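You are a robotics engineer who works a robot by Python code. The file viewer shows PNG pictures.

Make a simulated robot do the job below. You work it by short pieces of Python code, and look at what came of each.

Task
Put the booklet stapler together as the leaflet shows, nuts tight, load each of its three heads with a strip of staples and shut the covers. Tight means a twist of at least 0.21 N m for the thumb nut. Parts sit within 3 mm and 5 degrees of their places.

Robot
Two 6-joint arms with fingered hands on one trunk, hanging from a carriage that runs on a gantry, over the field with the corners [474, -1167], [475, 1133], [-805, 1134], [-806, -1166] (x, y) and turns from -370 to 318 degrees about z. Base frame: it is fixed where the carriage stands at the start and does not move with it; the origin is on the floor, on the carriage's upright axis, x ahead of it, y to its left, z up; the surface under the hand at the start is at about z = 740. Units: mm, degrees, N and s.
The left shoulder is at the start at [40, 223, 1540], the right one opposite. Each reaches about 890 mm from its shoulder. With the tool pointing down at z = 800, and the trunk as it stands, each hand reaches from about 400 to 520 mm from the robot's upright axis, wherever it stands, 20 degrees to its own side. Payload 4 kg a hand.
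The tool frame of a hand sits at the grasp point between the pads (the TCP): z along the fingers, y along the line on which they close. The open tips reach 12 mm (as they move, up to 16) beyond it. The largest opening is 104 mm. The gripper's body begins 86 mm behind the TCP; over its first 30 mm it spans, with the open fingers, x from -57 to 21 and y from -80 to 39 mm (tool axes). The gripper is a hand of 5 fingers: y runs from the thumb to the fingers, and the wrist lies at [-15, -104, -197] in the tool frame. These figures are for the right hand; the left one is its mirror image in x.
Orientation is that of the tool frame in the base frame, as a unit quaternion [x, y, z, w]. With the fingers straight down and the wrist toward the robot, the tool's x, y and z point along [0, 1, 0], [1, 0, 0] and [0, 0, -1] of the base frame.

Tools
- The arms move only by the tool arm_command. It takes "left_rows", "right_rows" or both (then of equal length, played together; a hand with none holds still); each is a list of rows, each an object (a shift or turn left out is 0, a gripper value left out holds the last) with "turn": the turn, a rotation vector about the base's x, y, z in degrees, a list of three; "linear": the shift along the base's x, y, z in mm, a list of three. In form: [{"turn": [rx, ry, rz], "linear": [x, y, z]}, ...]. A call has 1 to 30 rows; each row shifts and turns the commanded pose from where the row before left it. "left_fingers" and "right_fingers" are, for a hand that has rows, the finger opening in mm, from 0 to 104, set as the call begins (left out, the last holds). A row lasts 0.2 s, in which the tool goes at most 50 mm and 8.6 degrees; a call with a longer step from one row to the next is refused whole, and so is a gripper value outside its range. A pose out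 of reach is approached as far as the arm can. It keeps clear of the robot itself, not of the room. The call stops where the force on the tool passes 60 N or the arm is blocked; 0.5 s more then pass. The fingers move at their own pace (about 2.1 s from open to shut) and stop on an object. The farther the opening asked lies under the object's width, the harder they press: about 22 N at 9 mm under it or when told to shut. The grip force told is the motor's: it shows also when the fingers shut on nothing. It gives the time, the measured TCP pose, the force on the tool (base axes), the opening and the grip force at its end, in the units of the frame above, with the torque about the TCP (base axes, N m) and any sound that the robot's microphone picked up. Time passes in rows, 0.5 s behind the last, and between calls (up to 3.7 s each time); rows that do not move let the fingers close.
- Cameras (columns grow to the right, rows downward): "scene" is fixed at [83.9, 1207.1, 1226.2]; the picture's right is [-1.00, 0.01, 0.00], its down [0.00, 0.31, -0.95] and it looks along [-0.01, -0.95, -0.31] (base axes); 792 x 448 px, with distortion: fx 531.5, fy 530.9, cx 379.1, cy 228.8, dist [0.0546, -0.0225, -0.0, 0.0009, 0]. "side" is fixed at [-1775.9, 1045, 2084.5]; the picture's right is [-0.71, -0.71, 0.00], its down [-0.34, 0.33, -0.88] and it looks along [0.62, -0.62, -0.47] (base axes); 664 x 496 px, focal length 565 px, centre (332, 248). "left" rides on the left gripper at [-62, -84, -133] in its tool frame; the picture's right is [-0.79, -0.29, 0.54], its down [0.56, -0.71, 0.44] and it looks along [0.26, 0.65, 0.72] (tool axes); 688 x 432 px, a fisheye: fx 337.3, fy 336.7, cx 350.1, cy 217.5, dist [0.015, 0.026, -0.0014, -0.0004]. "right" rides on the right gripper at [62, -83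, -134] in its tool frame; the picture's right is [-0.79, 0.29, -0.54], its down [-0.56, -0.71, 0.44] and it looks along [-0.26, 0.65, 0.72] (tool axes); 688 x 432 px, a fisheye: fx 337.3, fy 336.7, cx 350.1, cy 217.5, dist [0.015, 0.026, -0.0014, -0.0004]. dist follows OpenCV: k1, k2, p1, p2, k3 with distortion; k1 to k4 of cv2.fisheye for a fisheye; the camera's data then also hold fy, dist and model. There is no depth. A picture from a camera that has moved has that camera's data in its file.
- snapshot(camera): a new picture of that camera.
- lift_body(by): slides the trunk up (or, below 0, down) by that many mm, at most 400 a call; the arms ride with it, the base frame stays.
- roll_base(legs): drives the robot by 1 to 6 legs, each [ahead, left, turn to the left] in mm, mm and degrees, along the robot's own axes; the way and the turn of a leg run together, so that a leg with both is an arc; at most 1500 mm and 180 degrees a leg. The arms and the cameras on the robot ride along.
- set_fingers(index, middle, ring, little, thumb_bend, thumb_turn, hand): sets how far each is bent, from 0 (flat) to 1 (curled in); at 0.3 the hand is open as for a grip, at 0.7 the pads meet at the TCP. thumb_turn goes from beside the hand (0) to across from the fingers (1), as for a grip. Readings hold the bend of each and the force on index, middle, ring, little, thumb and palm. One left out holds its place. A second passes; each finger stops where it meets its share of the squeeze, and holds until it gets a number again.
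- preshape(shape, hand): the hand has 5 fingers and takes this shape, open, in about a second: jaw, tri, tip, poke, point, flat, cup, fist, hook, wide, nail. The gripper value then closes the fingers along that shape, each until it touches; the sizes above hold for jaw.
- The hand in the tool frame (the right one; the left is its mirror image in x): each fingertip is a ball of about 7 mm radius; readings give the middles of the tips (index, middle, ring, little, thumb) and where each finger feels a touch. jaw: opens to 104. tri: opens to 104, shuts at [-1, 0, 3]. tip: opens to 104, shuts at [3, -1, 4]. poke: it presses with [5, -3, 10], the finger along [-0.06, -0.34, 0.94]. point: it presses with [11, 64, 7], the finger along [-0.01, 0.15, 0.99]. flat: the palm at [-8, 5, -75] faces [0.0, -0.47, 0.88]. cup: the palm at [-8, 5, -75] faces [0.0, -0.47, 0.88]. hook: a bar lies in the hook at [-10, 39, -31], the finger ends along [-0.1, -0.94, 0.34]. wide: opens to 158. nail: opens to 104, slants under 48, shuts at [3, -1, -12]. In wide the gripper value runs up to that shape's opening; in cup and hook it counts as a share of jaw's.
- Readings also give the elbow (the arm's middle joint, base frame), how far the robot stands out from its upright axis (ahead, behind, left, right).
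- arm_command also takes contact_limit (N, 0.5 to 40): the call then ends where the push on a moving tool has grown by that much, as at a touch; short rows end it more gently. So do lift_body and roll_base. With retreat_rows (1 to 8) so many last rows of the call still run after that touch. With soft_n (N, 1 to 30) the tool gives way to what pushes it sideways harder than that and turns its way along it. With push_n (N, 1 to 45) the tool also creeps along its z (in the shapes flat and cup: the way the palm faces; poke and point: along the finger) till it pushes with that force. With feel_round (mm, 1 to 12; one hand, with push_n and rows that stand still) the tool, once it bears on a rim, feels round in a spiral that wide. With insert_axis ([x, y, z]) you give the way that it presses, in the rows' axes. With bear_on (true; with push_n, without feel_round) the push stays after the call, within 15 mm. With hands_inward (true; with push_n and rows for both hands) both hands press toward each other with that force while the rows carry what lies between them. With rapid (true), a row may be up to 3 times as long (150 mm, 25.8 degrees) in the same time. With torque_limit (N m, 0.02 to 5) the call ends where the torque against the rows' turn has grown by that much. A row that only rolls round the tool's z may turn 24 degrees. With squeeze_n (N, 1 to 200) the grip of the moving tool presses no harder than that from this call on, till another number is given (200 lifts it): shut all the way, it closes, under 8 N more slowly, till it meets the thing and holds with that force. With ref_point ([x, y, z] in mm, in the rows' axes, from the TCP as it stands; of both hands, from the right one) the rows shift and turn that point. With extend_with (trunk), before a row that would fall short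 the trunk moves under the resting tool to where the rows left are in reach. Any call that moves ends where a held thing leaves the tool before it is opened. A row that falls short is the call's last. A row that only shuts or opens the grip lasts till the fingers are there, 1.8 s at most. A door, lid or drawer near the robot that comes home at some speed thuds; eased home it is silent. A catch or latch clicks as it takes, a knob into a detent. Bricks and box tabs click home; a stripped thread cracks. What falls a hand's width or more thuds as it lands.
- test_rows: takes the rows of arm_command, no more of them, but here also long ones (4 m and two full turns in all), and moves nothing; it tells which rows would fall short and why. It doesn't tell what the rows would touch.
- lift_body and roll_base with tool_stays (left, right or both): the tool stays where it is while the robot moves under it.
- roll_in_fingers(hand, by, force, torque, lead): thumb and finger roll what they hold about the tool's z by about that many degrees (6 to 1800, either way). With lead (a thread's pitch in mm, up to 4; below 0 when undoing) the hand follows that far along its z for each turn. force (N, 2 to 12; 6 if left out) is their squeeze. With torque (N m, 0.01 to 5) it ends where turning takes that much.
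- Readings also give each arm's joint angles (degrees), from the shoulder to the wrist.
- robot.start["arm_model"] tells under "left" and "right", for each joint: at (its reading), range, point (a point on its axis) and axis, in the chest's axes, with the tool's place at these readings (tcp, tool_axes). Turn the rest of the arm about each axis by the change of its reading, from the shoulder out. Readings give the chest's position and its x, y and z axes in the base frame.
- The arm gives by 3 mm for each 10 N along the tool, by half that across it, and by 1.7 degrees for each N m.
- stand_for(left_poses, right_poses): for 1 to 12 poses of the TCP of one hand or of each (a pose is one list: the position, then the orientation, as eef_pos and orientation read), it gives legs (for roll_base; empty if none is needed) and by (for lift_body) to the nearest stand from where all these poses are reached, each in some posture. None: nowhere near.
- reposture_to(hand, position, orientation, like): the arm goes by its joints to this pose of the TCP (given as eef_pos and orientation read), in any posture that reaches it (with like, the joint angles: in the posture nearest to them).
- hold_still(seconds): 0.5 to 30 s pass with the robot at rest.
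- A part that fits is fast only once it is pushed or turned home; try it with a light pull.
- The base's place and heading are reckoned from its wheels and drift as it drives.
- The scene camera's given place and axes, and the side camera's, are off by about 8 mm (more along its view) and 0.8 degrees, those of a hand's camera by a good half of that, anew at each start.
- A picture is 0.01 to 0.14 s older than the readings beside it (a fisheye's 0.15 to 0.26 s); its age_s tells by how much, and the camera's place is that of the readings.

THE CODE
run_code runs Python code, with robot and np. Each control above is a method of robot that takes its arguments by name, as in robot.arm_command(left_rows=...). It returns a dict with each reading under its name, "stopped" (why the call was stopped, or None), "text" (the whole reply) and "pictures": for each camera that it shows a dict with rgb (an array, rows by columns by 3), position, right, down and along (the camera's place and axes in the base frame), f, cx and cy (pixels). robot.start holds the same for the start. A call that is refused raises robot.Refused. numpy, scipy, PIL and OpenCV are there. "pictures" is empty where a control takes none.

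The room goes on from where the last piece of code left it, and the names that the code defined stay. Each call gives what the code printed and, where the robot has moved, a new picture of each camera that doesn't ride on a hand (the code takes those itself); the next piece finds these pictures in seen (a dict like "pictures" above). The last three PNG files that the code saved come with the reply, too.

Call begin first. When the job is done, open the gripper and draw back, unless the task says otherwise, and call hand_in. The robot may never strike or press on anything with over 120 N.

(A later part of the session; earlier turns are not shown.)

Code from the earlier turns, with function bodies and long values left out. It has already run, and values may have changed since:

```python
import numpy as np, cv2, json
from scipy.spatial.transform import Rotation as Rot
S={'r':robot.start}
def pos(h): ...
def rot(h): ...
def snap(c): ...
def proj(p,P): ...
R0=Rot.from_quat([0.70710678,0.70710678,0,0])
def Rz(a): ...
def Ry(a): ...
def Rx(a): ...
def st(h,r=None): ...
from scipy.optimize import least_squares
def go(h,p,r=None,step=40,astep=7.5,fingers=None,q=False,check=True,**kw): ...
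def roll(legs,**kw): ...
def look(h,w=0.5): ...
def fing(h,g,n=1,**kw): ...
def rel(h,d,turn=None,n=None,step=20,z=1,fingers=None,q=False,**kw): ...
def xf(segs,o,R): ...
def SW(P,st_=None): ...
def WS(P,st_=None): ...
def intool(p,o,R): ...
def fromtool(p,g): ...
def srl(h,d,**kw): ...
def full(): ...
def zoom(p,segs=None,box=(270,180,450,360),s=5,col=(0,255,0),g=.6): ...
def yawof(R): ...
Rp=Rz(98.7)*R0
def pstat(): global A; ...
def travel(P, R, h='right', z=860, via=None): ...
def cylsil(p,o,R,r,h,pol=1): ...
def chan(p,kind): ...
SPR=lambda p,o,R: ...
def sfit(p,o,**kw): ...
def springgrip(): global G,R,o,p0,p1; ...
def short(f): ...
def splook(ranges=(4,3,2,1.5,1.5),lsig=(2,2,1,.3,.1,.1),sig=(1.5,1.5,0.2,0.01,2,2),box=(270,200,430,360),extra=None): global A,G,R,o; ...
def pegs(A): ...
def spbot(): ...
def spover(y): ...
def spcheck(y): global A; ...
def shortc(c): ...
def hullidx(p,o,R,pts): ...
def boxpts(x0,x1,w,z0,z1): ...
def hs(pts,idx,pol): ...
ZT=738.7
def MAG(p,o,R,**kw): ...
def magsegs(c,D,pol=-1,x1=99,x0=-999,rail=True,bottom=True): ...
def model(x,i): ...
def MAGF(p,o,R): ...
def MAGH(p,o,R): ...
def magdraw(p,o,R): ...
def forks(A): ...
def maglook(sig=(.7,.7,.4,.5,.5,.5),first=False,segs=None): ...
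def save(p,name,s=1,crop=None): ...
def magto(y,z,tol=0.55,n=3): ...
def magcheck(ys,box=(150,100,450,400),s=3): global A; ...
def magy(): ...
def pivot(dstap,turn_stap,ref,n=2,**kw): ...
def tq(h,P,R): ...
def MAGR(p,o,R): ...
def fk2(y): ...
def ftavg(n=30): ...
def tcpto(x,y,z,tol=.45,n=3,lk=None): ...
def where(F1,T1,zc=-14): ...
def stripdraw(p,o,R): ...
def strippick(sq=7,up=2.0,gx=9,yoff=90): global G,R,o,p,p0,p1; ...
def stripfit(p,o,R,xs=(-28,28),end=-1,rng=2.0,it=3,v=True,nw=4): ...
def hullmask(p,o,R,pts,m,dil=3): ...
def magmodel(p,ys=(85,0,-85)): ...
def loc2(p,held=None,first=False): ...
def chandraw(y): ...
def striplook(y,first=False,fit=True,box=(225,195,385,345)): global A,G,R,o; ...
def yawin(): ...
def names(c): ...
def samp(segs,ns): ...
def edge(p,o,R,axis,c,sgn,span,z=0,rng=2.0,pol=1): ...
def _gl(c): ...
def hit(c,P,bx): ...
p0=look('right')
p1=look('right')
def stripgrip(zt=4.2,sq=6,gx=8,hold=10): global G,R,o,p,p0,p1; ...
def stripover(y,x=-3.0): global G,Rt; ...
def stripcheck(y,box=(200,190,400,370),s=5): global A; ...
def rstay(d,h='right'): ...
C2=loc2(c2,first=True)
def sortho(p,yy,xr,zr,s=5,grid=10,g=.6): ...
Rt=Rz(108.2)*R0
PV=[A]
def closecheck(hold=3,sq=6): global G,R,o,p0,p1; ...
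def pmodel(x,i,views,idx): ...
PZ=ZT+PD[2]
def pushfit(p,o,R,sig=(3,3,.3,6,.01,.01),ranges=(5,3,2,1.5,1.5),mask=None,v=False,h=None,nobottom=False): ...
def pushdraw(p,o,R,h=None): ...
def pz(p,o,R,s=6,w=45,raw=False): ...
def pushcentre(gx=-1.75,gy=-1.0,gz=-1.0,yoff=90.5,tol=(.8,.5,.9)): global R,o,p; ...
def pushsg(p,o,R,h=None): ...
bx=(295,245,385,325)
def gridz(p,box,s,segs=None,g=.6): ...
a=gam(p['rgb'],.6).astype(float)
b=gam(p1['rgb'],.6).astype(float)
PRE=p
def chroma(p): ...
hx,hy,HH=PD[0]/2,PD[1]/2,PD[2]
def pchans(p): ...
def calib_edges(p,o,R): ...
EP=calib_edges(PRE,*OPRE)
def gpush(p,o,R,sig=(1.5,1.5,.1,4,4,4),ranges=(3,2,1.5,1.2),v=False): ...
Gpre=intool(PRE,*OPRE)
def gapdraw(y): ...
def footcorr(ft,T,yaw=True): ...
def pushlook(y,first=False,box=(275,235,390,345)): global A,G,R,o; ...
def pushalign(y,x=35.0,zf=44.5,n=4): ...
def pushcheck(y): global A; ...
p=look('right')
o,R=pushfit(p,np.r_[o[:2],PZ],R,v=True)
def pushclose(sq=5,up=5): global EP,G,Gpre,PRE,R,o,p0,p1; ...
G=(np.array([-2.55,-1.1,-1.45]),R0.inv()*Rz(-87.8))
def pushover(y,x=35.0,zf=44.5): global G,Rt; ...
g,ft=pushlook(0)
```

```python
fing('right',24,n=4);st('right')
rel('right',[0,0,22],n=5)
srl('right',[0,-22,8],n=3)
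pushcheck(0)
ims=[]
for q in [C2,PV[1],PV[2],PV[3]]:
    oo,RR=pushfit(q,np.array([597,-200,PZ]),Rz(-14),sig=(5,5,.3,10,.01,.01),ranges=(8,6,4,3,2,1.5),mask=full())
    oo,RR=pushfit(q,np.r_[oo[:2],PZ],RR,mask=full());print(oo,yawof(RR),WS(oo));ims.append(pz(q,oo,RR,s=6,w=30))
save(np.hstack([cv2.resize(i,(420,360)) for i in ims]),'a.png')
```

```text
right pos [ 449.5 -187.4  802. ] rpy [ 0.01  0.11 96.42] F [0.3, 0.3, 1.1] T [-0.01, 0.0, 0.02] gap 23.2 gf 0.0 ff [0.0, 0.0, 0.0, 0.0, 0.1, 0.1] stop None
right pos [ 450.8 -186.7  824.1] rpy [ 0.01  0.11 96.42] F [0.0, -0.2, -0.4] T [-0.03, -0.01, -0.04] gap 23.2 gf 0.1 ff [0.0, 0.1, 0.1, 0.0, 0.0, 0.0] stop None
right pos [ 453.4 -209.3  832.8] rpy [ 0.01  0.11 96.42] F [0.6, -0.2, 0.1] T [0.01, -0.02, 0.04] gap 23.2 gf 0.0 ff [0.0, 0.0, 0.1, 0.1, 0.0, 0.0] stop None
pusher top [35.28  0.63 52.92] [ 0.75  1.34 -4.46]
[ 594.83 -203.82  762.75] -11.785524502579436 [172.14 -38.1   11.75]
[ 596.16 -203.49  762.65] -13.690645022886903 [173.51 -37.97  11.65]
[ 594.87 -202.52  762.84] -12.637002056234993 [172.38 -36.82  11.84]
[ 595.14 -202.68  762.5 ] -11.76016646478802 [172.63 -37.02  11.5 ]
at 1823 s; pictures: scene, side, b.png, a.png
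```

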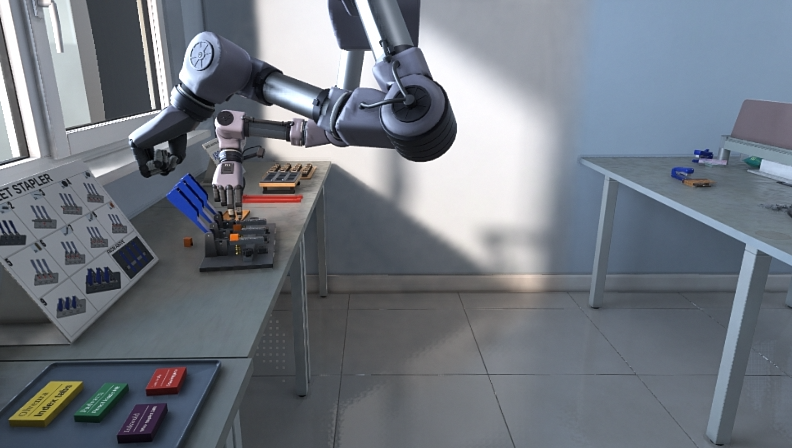

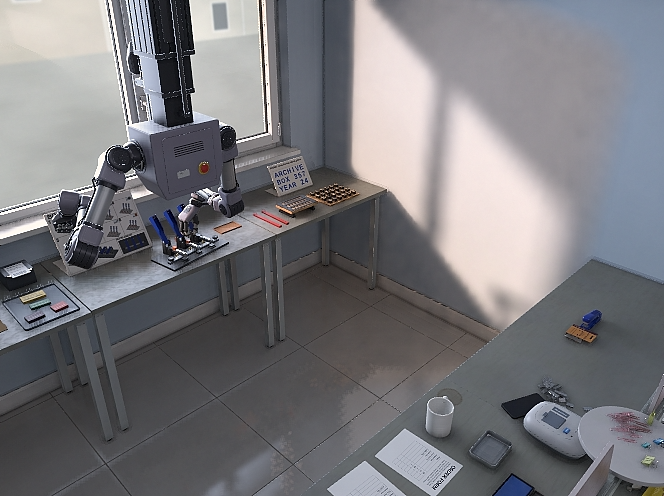

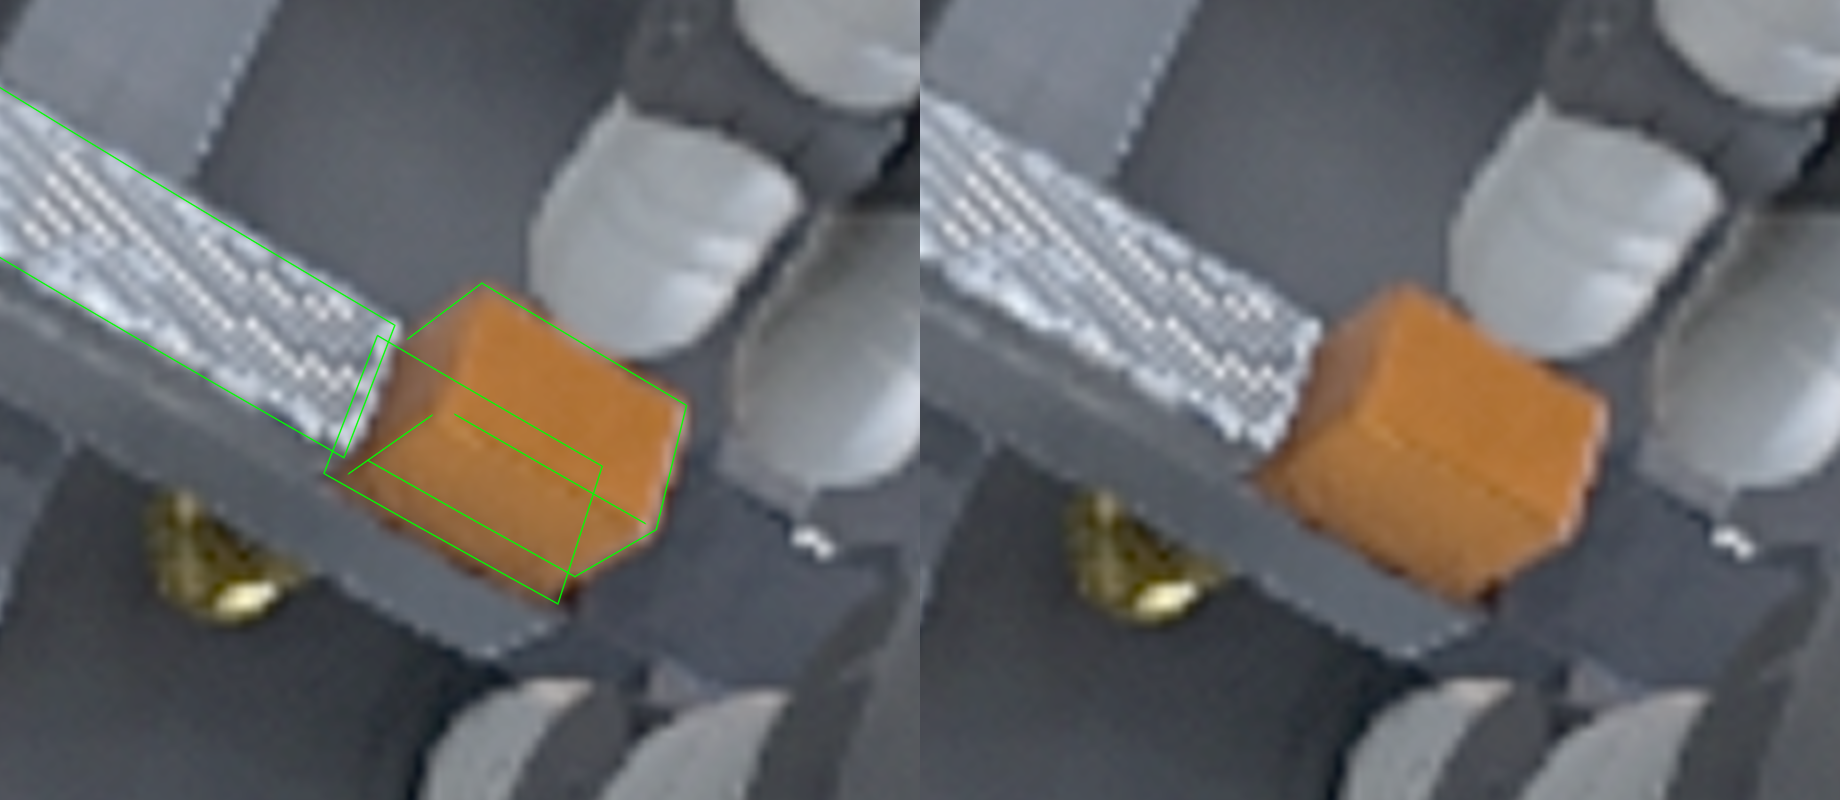

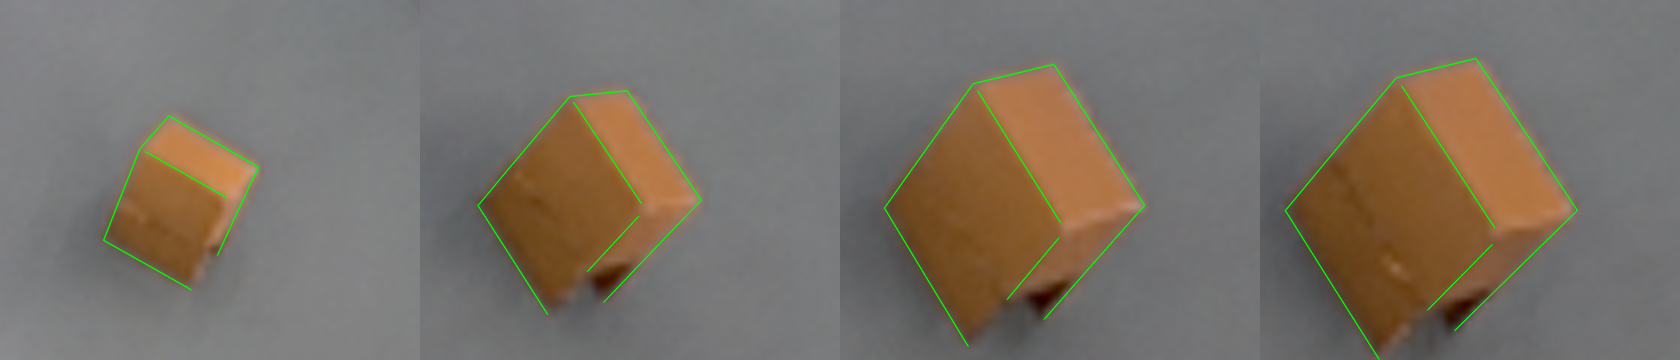

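```python
print(robot.start['arm_model']['right'])
go('right',SW([-20,-20,110]),Rp)
travel([440,330,865],Rz(90)*R0)
sc=snap('scene');print(sc.keys())
def tp(pts,h='right'): return pos(h)+rot(h).apply(np.array(pts,float))
u=proj(sc,tp([[0,0,-110]]))[0].astype(int)
segs=[(tp([[62,-83,-134]])[0],tp([[62-.26*20,-83+.65*20,-134+.72*20]])[0],0),(tp([[0,0,0]])[0],tp([[0,0,-50]])[0],0),(tp([[-15,-104,-197]])[0],tp([[35,-104,-197]])[0],0)]
save(zoom(sc,segs,box=(max(0,u[0]-90),max(0,u[1]-100),u[0]+110,u[1]+90),s=6,g=.7),'a.png')
```

```text
{'at': [-12.83, 33.12, 0.0, 97.39, 29.06, -46.5, 5.56], 'range': [[-66.0, 170.0], [-23.0, 147.0], [0.0, 0.0], [2.0, 144.0], [-164.0, 164.0], [-115.0, 115.0], [-172.0, 172.0]], 'point': [[40.0, -152.3, 0.0], [40.0, -223.0, 0.0], [20.8, -279.4, -84.3], [5.5, -411.0, -287.7], [101.7, -420.5, -324.5], [314.6, -468.0, -345.0], [347.7, -468.0, -389.0]], 'axis': [[0.0, -1.0, 0.0], [-0.975, 0.0, 0.2221], [0.0, 0.0, 0.0], [0.1213, -0.8376, 0.5327], [0.9909, 0.0703, -0.1152], [0.0774, -0.9953, 0.0583], [0.6019, 0.0, -0.7986]], 'slides': [False, False, False, False, False, False, False], 'tcp': [419.1, -453.0, -542.3], 'tool_axes': [[0.0, 1.0, 0.0], [1.0, 0.0, 0.0001], [0.0001, 0.0, -1.0]]}
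right pos [ 402.9 -216.5  861.9] rpy [-0.22  0.13 98.6 ] F [0.2, -0.1, 0.6] T [0.0, 0.02, 0.0] gap 23.2 gf 0.0 ff [0.0, 0.0, 0.0, 0.0, 0.0, 0.0] stop None
base [83.1, 523.8, -0.5] None
right pos [439.1 330.2 865.1] rpy [ 0.46 -0.12 90.11] F [0.7, -0.5, 0.2] T [0.0, 0.03, -0.04] gap 23.2 gf 0.2 ff [0.1, 0.0, 0.0, 0.0, 0.0, 0.1] stop None
dict_keys(['position', 'right', 'down', 'along', 'f', 'cx', 'cy', 'fy', 'dist', 'model', 'age_s', 'rgb'])
at 1830 s; pictures: scene, side, a.png
```

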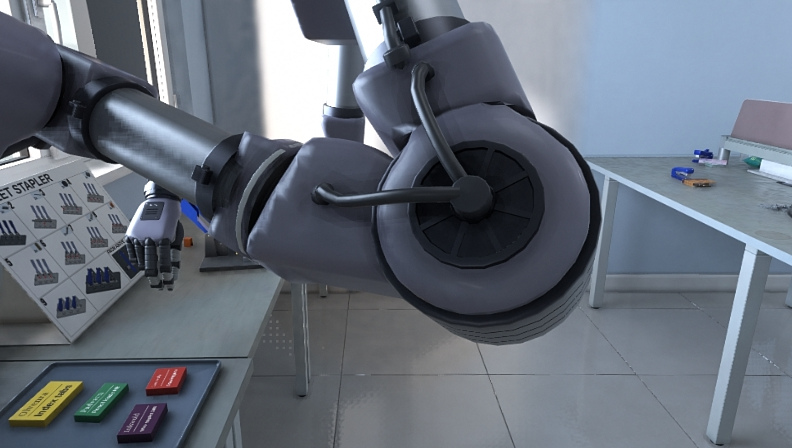

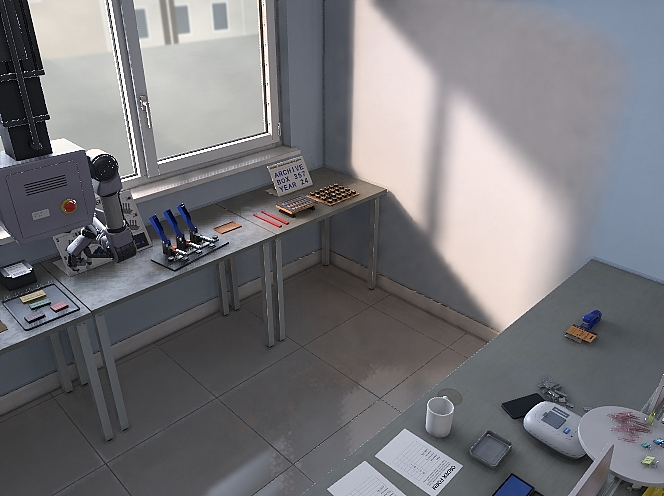

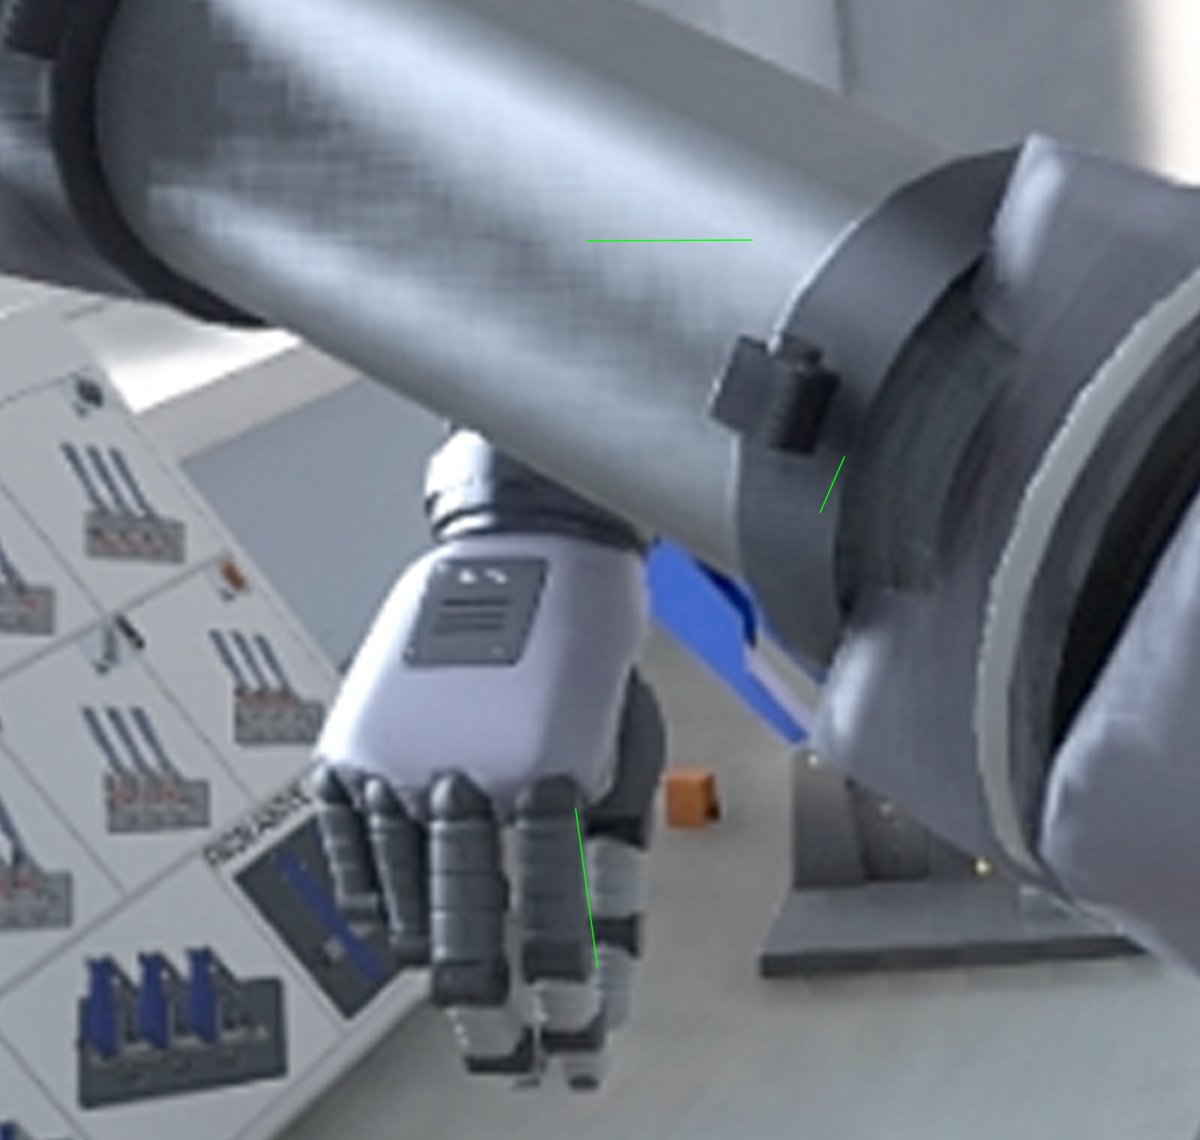

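```python
roll([[0,-330,0]])
go('right',[420,110,850],Rz(90)*R0)
def handpic():
    sc=snap('scene');u=proj(sc,tp([[0,0,-110]]))[0].astype(int)
    segs=[(tp([[62,-83,-134]])[0],tp([[62-.26*20,-83+.65*20,-134+.72*20]])[0],0),(tp([[0,0,0]])[0],tp([[0,0,-50]])[0],0),(tp([[-15,-104,-197]])[0],tp([[35,-104,-197]])[0],0)]
    return zoom(sc,segs,box=(u[0]-55,u[1]-70,u[0]+55,u[1]+70),s=8,g=.7)
a=handpic()
go('right',[420,110,850],Rz(20)*R0);b=handpic()
save(np.hstack([a,b]),'a.png')
```

```text
base [81.0, 192.6, -0.4] None
Traceback (most recent call last):
  File "code227", line 3, in <module>
    go('right',[420,110,850],Rz(90)*R0)
    ~~^^^^^^^^^^^^^^^^^^^^^^^^^^^^^^^^^
  File "code11", line 16, in go
    if check: chk(h,rows)
              ~~~^^^^^^^^
  File "code11", line 13, in chk
    if 'every row is in reach' not in t: raise RuntimeError(t)
                                         ^^^^^^^^^^^^^^^^^^^^^
RuntimeError: right hand would fall short: row 3 (row 3: the arm would meet the robot's body; short by 30.0 mm and 0.0 degrees; another posture of the arm reaches the last pose; with extend_with the robot looks for a place from which the rows are in reach)
right fingertips at the last pose, as now bent (base frame): [[413.0, 128.0, 847.0], [430.0, 128.0, 847.0], [446.0, 102.0, 907.0], [462.0, 99.0, 913.0], [421.0, 89.0, 848.0]]
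at 1832 s; pictures: scene, side
```

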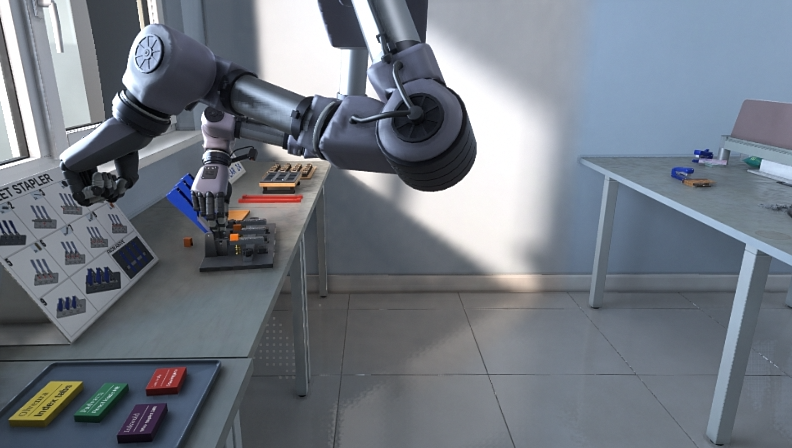

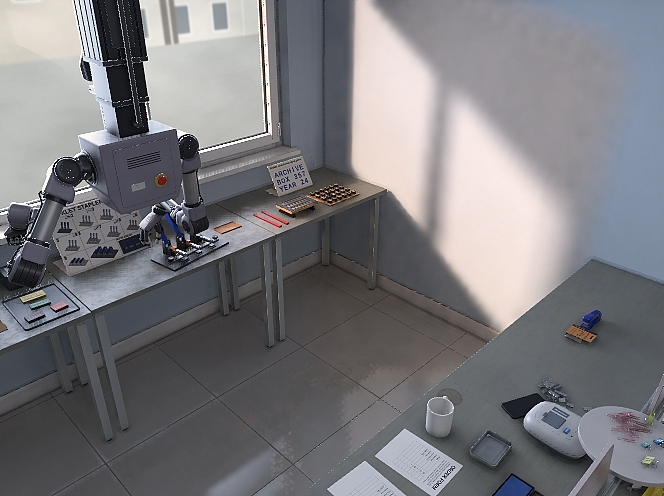

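```python
def handpic():
    sc=snap('scene');u=proj(sc,tp([[0,0,-110]]))[0].astype(int)
    segs=[(tp([[62,-83,-134]])[0],tp([[62-.26*20,-83+.65*20,-134+.72*20]])[0],0),(tp([[0,0,0]])[0],tp([[0,0,-50]])[0],0),(tp([[-15,-104,-197]])[0],tp([[35,-104,-197]])[0],0)]
    return zoom(sc,segs,box=(u[0]-50,u[1]-70,u[0]+70,u[1]+60),s=8,g=.7)
go('right',[430,0,845],Rz(90)*R0)
a=handpic()
go('right',[450,-60,860],Rz(30)*R0);b=handpic()
save(np.hstack([a,b]),'a.png')
```

```text
right pos [430.5  -0.9 845.5] rpy [-0.12 -0.23 90.23] F [-0.4, -0.1, 0.0] T [-0.01, -0.02, -0.02] gap 23.2 gf 0.0 ff [0.1, 0.0, 0.0, 0.0, 0.0, 0.1] stop None
right pos [450.8 -59.5 861.5] rpy [ 0.03  0.41 29.59] F [-1.1, -0.3, 0.2] T [0.01, 0.0, -0.01] gap 23.2 gf 0.0 ff [0.0, 0.0, 0.0, 0.0, 0.1, 0.0] stop None
at 1835 s; pictures: scene, side, a.png
```

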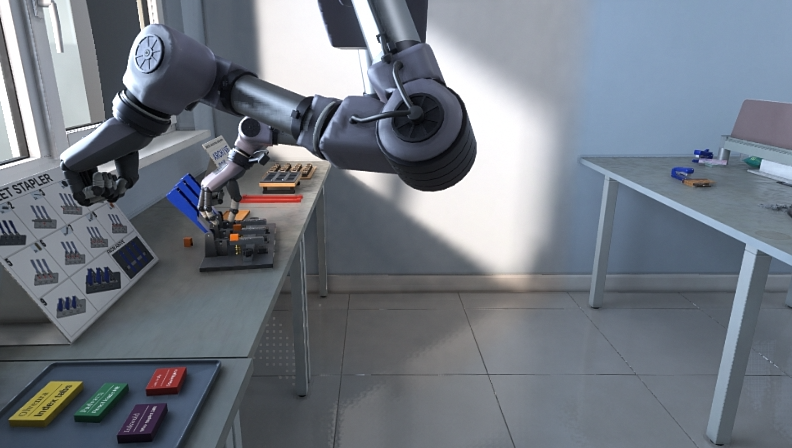

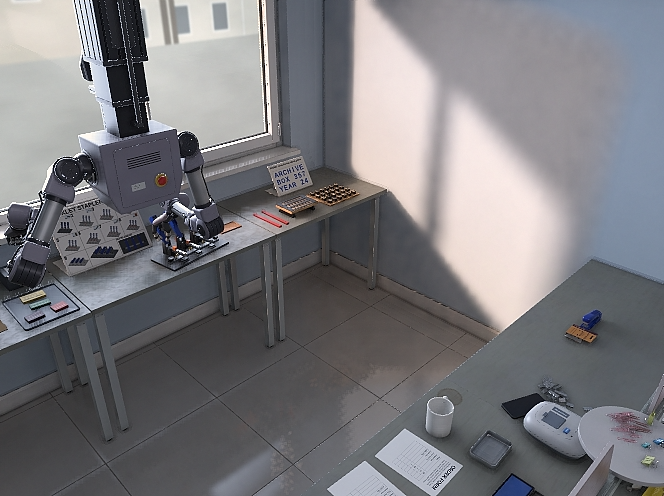

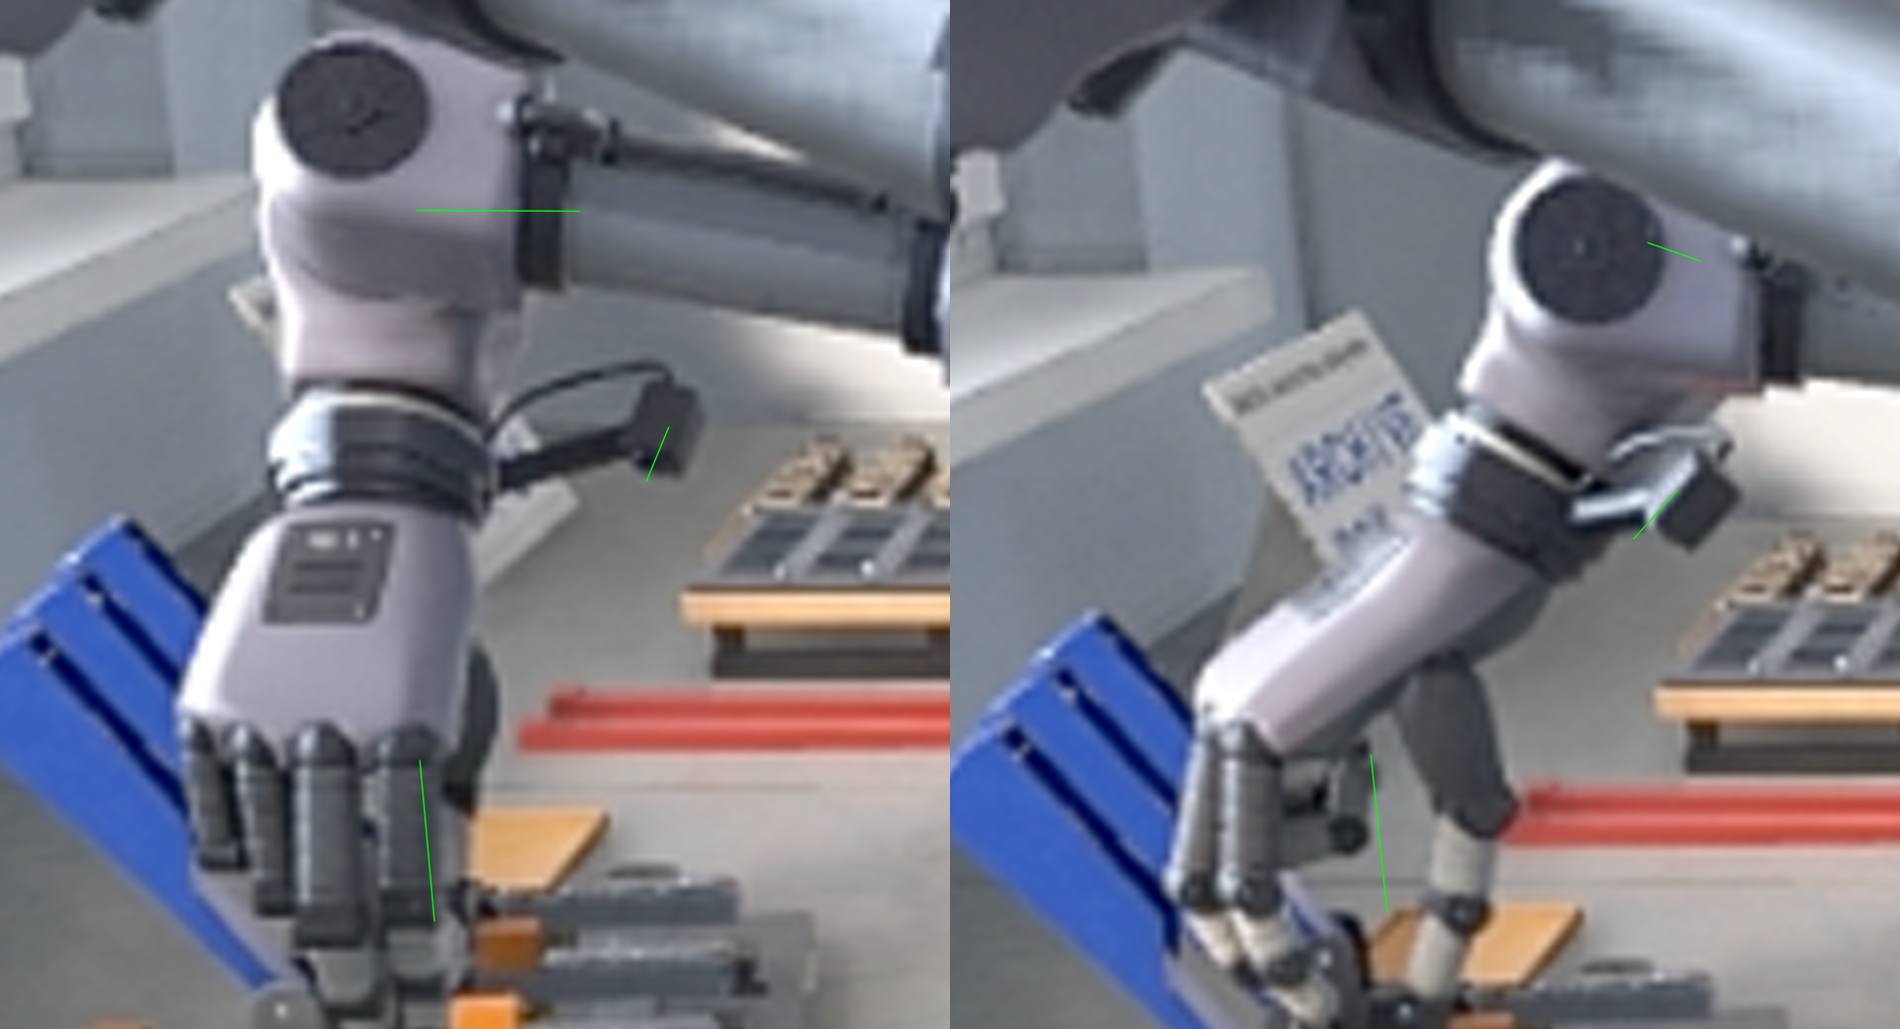

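```python
HS=np.array([(6.5,21,4,9),(9,33,-15,9),(11,42,-35,9),(12,34,-58,10),(12,25,-80,12),(-10,21,4,9),(-10,33,-15,9),(-10,42,-35,9),(-10,25,-82,13),
 (-30,20,-38,9),(-31,25,-80,12),(-48,12,-45,9),(-43,-8,-50,9),(-49,20,-80,11),(6,-10,-103,18),(-15,-10,-105,18),(-42,-10,-103,18),(-35,-35,-105,20),
 (0,-22,3,9),(2,-33,-20,10),(5,-42,-55,14),(2,-45,-90,20),(-15,-60,-135,35),(-15,-104,-197,55),(64,-88,-140,20),(38,-72,-132,8)],float)
COV=np.array([(95,65),(103,63),(175,146),(182,163),(160,180),(118,122),(117,99)],float)
def d_cov(P):
    Q=np.array([WS(q) for q in P]);d2=np.array([max(0,-cv2.pointPolygonTest(COV.astype(np.float32),(float(q[0]),float(q[2])),True)) for q in Q])
    dy=np.min([np.maximum(0,np.abs(Q[:,1]-y)-12.5) for y in (85,0,-85)],0);return np.hypot(d2,dy)
LEAF=np.array([(620,738),(790,968),(800,738)],np.float32)
def d_leaf(P): return np.array([np.hypot(max(0,-cv2.pointPolygonTest(LEAF,(float(q[0]),float(q[2])),True)),max(0,-90-q[1],q[1]-330)) for q in P])
def clear(P,R):
    Q=P+R.apply(HS[:,:3]);r=HS[:,3];t=Q[:,2]-ZT-r;t2=np.delete(t,[0,5,18])
    dc=d_cov(Q)-r;return dc.min(),int(dc.argmin()),(d_leaf(Q)-r).min(),t2.min(),t[[0,5,18]].min()
def lean(yaw,ty,tx=0): return Rz(yaw)*R0*Ry(ty)*Rx(tx)
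print(lean(90,30).apply([0,0,-100]),lean(90,0,10).apply([0,0,-100]))
for yaw in (78,90,100):
  for ty in (25,30,35,40,45):
    for tx in (0,-8):
        R_=lean(yaw,ty,tx);P=np.array([595,-203,ZT+15])-R_.apply([-1.7,-1,4])
        print(yaw,ty,tx,np.round(clear(P,R_)),(P+R_.apply([-15,-104,-197])).round())
```

```text
[50.  -0.  86.6] [ 0.   17.36 98.48]
78 25 0 [ 2. 24. 70. 20.  2.] [ 668. -324.  930.]
78 25 -8 [18. 24. 77. 24.  5.] [ 656. -349.  915.]
78 30 0 [ 7. 24. 70. 18.  2.] [ 683. -327.  921.]
78 30 -8 [22. 24. 76. 22.  5.] [ 670. -352.  907.]
78 35 0 [11. 24. 70. 17.  1.] [ 697. -330.  911.]
78 35 -8 [27. 24. 76. 21.  4.] [ 682. -354.  897.]
78 40 0 [16. 24. 69. 14.  1.] [ 710. -333.  899.]
78 40 -8 [31. 24. 76. 15.  3.] [ 694. -357.  887.]
78 45 0 [24. 24. 69.  8.  0.] [ 722. -335.  886.]
78 45 -8 [36. 24. 76.  9.  2.] [ 705. -359.  875.]
90 25 0 [ 6. 24. 67. 20.  2.] [ 692. -306.  930.]
90 25 -8 [24. 25. 73. 24.  5.] [ 685. -333.  915.]
90 30 0 [ 8. 24. 66. 18.  2.] [ 707. -306.  921.]
90 30 -8 [26. 24. 71. 22.  5.] [ 699. -333.  907.]
90 35 0 [11. 24. 64. 17.  1.] [ 721. -306.  911.]
90 35 -8 [28. 24. 70. 21.  4.] [ 712. -333.  897.]
90 40 0 [18. 24. 63. 14.  1.] [ 734. -306.  899.]
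90 40 -8 [32. 24. 69. 15.  3.] [ 724. -333.  887.]
90 45 0 [28. 24. 63.  8.  0.] [ 747. -306.  886.]
90 45 -8 [38. 24. 68.  9.  2.] [ 735. -333.  875.]
100 25 0 [ 7. 24. 66. 20.  2.] [ 708. -288.  930.]
100 25 -8 [26. 24. 71. 24.  5.] [ 706. -315.  915.]
100 30 0 [ 8. 24. 64. 18.  2.] [ 723. -285.  921.]
100 30 -8 [26. 24. 69. 22.  5.] [ 720. -313.  907.]
100 35 0 [14. 24. 63. 17.  1.] [ 737. -283.  911.]
100 35 -8 [29. 24. 67. 21.  4.] [ 733. -311.  897.]
100 40 0 [24. 24. 61. 14.  1.] [ 750. -280.  899.]
100 40 -8 [35. 24. 65. 15.  3.] [ 745. -309.  887.]
100 45 0 [35. 24. 59.  8.  0.] [ 762. -278.  886.]
100 45 -8 [43. 24. 64.  9.  2.] [ 755. -307.  875.]
at 1835 s; pictures: none, as the robot has not moved
```

```python
AM=robot.start['arm_model']['right'];JI=[0,1,3,4,5,6]
def fk(q):
    Rr=Rot.identity();t=np.zeros(3);pts=[]
    for i in range(7):
        a=np.array(AM['axis'][i]);c=np.array(AM['point'][i]);pts.append(Rr.apply(c)+t)
        if i==2: continue
        r=Rot.from_rotvec(a/np.linalg.norm(a)*np.radians(q[i]-AM['at'][i]));t=Rr.apply(c-r.apply(c))+t;Rr=Rr*r
    return Rr.apply(AM['tcp'])+t,Rr*Rot.from_matrix(np.array(AM['tool_axes']).T),np.array(pts)
def ik(P,R_,base,q0,cz=1400):
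    C=np.array([base[0],base[1],cz]);H=Rz(base[2]);Pl=H.inv().apply(P-C);Rl=H.inv()*R_
    def res(x):
        q=np.zeros(7);q[JI]=x;a,b,_=fk(q);return np.r_[a-Pl,(b*Rl.inv()).as_rotvec()*200]
    s=least_squares(res,np.array(q0,float)[JI]);q=np.zeros(7);q[JI]=s.x
    return q,np.linalg.norm(s.fun),H.apply(fk(q)[2])+C
q,e,pts=ik(pos('right'),rot('right'),S['r']['robot x, y, heading'],S['r']['right_joint angles']);print(q,S['r']['right_joint angles'],pts[3],S['r']['right_elbow'],S['r']['chest position'])
RL=lean(78,30,-8);PL=np.array([595,-203,ZT+16])-RL.apply([-1.7,-1,4]);W_=PL+RL.apply([-15,-104,-197])
for hd in (0,20,40):
  for w in ((380,-310),(420,-230),(450,-150)):
    for cz in (1400,1500):
        b=np.r_[W_[:2]-Rz(hd).apply([*w,0])[:2],hd];q,e,pts=ik(PL,RL,b,[5.9,13.9,0,82.3,49.1,-100.8,-107.2],cz)
        F=pts[3]+np.linspace(0,1,12)[:,None]*(pts[5]-pts[3])
        print(hd,w,cz,b.round(),q.round(),round(e,1),'elbow',pts[3].round(),'forearm',(d_cov(F)-45).min().round())
```

```text
[-16.19   7.7    0.   114.44  24.41 -65.41 -28.93] [-16.1, 7.4, 0.0, 114.3, 24.4, -65.4, -29.5] [  52.97  -77.31 1064.11] [52.3, -72.1, 1064.5] [81.9, 191.9, 1399.8]
0 (380, -310) 1400 [290. -42.   0.] [  6.   6.   0.  70.  55. -94. -73.] 0.0 elbow [ 393. -299. 1062.] forearm 31.0
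0 (380, -310) 1500 [290. -42.   0.] [ 25.   4.   0.  20.  55. -72. -98.] 15.4 elbow [ 500. -289. 1201.] forearm 47.0
0 (420, -230) 1400 [ 250. -122.    0.] [ 13.  -4.   0.  61.  47. -90. -72.] 0.0 elbow [ 395. -323. 1072.] forearm 38.0
0 (420, -230) 1500 [ 250. -122.    0.] [ 27.  -3.   0.  19.  50. -66. -93.] 26.8 elbow [ 474. -325. 1209.] forearm 48.0
0 (450, -150) 1400 [ 220. -202.    0.] [ 21. -11.   0.  46.  41. -82. -72.] 0.0 elbow [ 410. -358. 1096.] forearm 49.0
0 (450, -150) 1500 [ 220. -202.    0.] [ 29. -10.   0.  18.  46. -59. -88.] 42.3 elbow [ 450. -363. 1219.] forearm 48.0
20 (380, -310) 1400 [ 206. -190.   20.] [  5.   6.   0.  70.  60. -79. -60.] 0.0 elbow [ 391. -400. 1062.] forearm 55.0
20 (380, -310) 1500 [ 206. -190.   20.] [ 25.   5.   0.  20.  66. -62. -89.] 15.0 elbow [ 491. -355. 1201.] forearm 54.0
20 (420, -230) 1400 [ 196. -279.   20.] [ 13.  -3.   0.  61.  51. -75. -59.] 0.0 elbow [ 402. -421. 1071.] forearm 58.0
20 (420, -230) 1500 [ 196. -279.   20.] [ 27.  -3.   0.  20.  61. -55. -84.] 27.0 elbow [ 479. -396. 1209.] forearm 53.0
20 (450, -150) 1400 [ 195. -365.   20.] [ 21. -11.   0.  47.  46. -67. -60.] 0.0 elbow [ 427. -448. 1095.] forearm 61.0
20 (450, -150) 1500 [ 195. -365.   20.] [ 29. -10.   0.  19.  55. -46. -79.] 43.8 elbow [ 469. -439. 1219.] forearm 58.0
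40 (380, -310) 1400 [ 179. -359.   40.] [  5.   6.   0.  70.  61. -63. -48.] 0.0 elbow [ 424. -493. 1062.] forearm 62.0
40 (380, -310) 1500 [ 179. -359.   40.] [ 25.   6.   0.  21.  76. -50. -82.] 15.1 elbow [ 506. -419. 1202.] forearm 56.0
40 (420, -230) 1400 [ 200. -446.   40.] [ 13.  -3.   0.  62.  52. -59. -47.] 0.0 elbow [ 441. -509. 1071.] forearm 62.0
40 (420, -230) 1500 [ 200. -446.   40.] [ 28.  -2.   0.  20.  70. -42. -76.] 28.0 elbow [ 508. -460. 1210.] forearm 59.0
40 (450, -150) 1400 [ 228. -526.   40.] [ 21. -11.   0.  48.  47. -51. -48.] 0.0 elbow [ 475. -526. 1095.] forearm 62.0
40 (450, -150) 1500 [ 228. -526.   40.] [ 30. -10.   0.  19.  63. -33. -71.] 46.3 elbow [ 513. -502. 1220.] forearm 69.0
at 1835 s; pictures: none, as the robot has not moved
```

```python
def pathclear(P1,R1,n=10,v=True):
    P0,Q0=pos('right'),rot('right');rv=(R1*Q0.inv()).as_rotvec();out=[];q=S['r']['right_joint angles']
    for s in np.linspace(0,1,n):
        P=P0+s*(np.array(P1)-P0);R_=Rot.from_rotvec(rv*s)*Q0;c=clear(P,R_)
        q,e,pts=ik(P,R_,S['r']['robot x, y, heading'],q,S['r']['chest position'][2]);F=pts[3]+np.linspace(0,1,10)[:,None]*(pts[5]-pts[3])
        out.append([c[0],c[2],c[3],(d_cov(F)-45).min()])
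    m=np.min(out,0)
    if v: print('clearance cover/leaflet/table/forearm',m.round(),'joints',q.round())
    return m
def sgo(P,R_,lim=12,**kw):
    m=pathclear(P,R_);assert m.min()>lim;return go('right',P,R_,**kw)
go('right',[410,-40,865],Rz(78)*R0)
roll([[0,-360,0]]);fing('right',32,squeeze_n=5)
sgo([420,-430,865],Rz(78)*R0)
roll([[190,0,0]]);st('right')
sgo([660,-380,815],RL)
sgo([650,-290,800],RL,step=20)
p=look('right');o,R=pushfit(p,np.array([595,-203,PZ]),Rz(-12),ranges=(8,5,3,2,1.5),mask=full());print(o,yawof(R))
save(zoom(p,pushdraw(p,o,R),box=(0,0,688,432),s=2),'a.png')
```

```text
right pos [409.1 -39.6 864.1] rpy [-0.33 -0.15 78.29] F [0.0, -0.6, 0.6] T [0.03, -0.02, 0.01] gap 23.2 gf 0.1 ff [0.0, 0.0, 0.0, 0.0, 0.0, 0.0] stop None
base [79.3, -157.9, -0.0] None
clearance cover/leaflet/table/forearm [141. 355. 131. 283.] joints [-10.  22.   0. 110.  57. -85. -70.]
right pos [ 418.5 -428.7  864.4] rpy [-0.1  -0.13 77.94] F [-0.2, 0.3, -0.7] T [-0.03, -0.03, -0.03] gap 31.9 gf 0.1 ff [0.0, 0.1, 0.1, 0.0, 0.0, 0.1] stop None
base [274.6, -164.8, -0.1] None
right pos [ 613.7 -428.3  864.4] rpy [ 0.11  0.01 78.07] F [-0.5, 0.4, 0.0] T [0.02, 0.03, -0.01] gap 31.9 gf 0.1 ff [0.0, 0.0, 0.1, 0.0, 0.0, 0.0] stop None
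clearance cover/leaflet/table/forearm [102. 248.  79. 202.] joints [  18.   11.    0.   63.   60. -100.  -70.]
right pos [ 659.8 -381.4  814.8] rpy [30.43 -7.14 73.98] F [-0.1, 0.6, 0.4] T [0.0, 0.02, -0.03] gap 31.9 gf 0.0 ff [0.0, 0.0, 0.0, 0.0, 0.0, 0.0] stop None
clearance cover/leaflet/table/forearm [ 69. 159.  64. 127.] joints [ 15.   1.   0.  66.  51. -96. -67.]
right pos [ 649.4 -290.8  800.5] rpy [30.34 -6.56 74.03] F [0.4, -0.7, -0.2] T [0.02, 0.0, 0.0] gap 31.9 gf 0.0 ff [0.0, 0.0, 0.0, 0.1, 0.0, 0.0] stop None
[ 593.34 -201.63  762.79] -14.683884812205468
at 1847 s; pictures: scene, side, a.png
```

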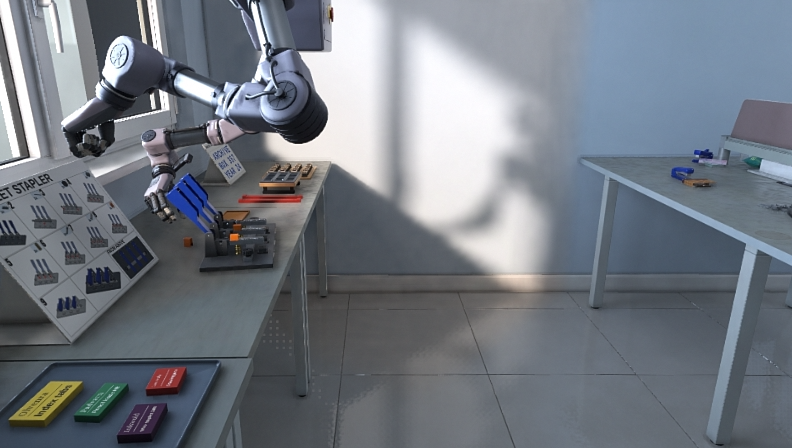

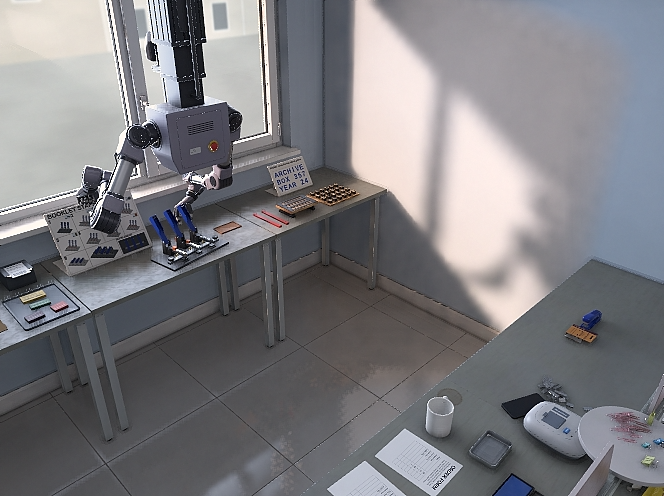

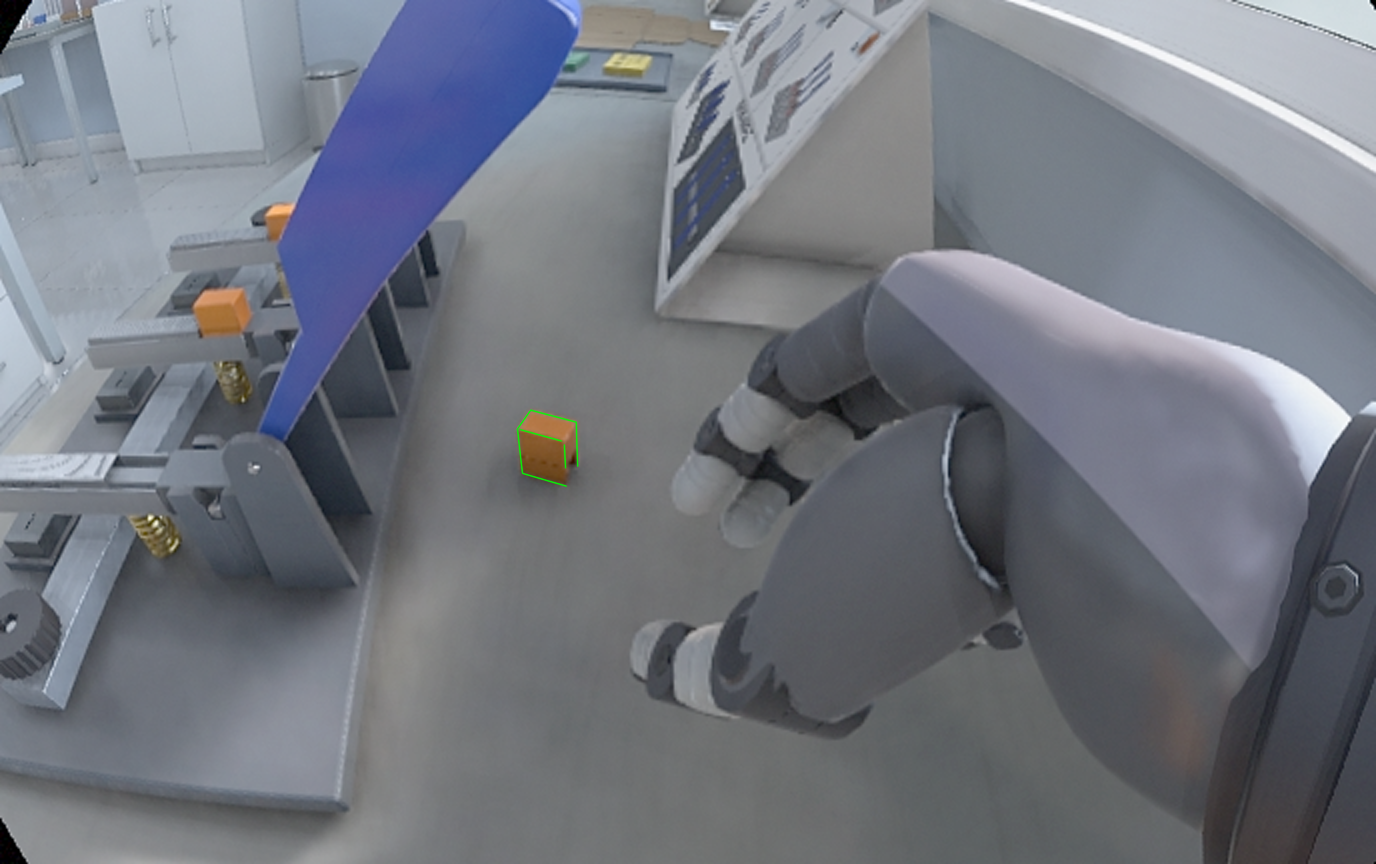

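```python
def leantarget(o,R,back=0,up=0,h0=16): 
    return np.r_[o[:2],ZT+h0+up]-RL.apply([-1.7,-1,4])+Rz(yawof(R)).apply([back,0,0])
R=Rz(-12.5)
sgo(leantarget(o,R,42,14),RL,step=5,contact_limit=3)
p=look('right');o,R=pushfit(p,np.r_[o[:2],PZ],R,ranges=(8,5,3,2,1.5));print(o,yawof(R))
sgo(leantarget(o,R,24,4),RL,step=4,contact_limit=2,lim=10)
p=look('right');o,R=pushfit(p,np.r_[o[:2],PZ],R,ranges=(5,3,2,1.5));print(o,yawof(R),'tips in pusher frame',R.inv().apply(tp(p['tips'])[[0,1,4]]-o))
save(zoom(p,pushdraw(p,o,R),box=(0,0,688,432),s=2),'a.png')
```

```text
clearance cover/leaflet/table/forearm [36. 80. 37. 58.] joints [ 14.  -8.   0.  60.  43. -89. -69.]
right pos [ 634.6 -209.5  772.9] rpy [30.34 -6.56 74.03] F [0.2, -0.3, 0.2] T [0.02, 0.02, -0.03] gap 31.9 gf 0.0 ff [0.0, 0.0, 0.0, 0.0, 0.0, 0.1] stop None
[ 593.62 -202.32  762.92] -12.81025396469325
clearance cover/leaflet/table/forearm [30. 79. 27. 49.] joints [ 12.  -8.   0.  62.  43. -88. -70.]
right pos [ 619.9 -204.8  761.4] rpy [29.85 -7.22 74.01] F [-0.3, -0.6, -0.3] T [0.0, 0.0, 0.0] gap 31.9 gf 0.0 ff [0.1, 0.1, 0.1, 0.0, 0.0, 0.0] stop None
[ 595.29 -201.88  762.58] -12.923028991990964 tips in pusher frame [[ 16.52  25.96   2.43]
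 [ 33.32  26.11  -6.67]
 [ 22.3  -21.16  -6.55]]
at 1853 s; pictures: scene, side, a.png
```

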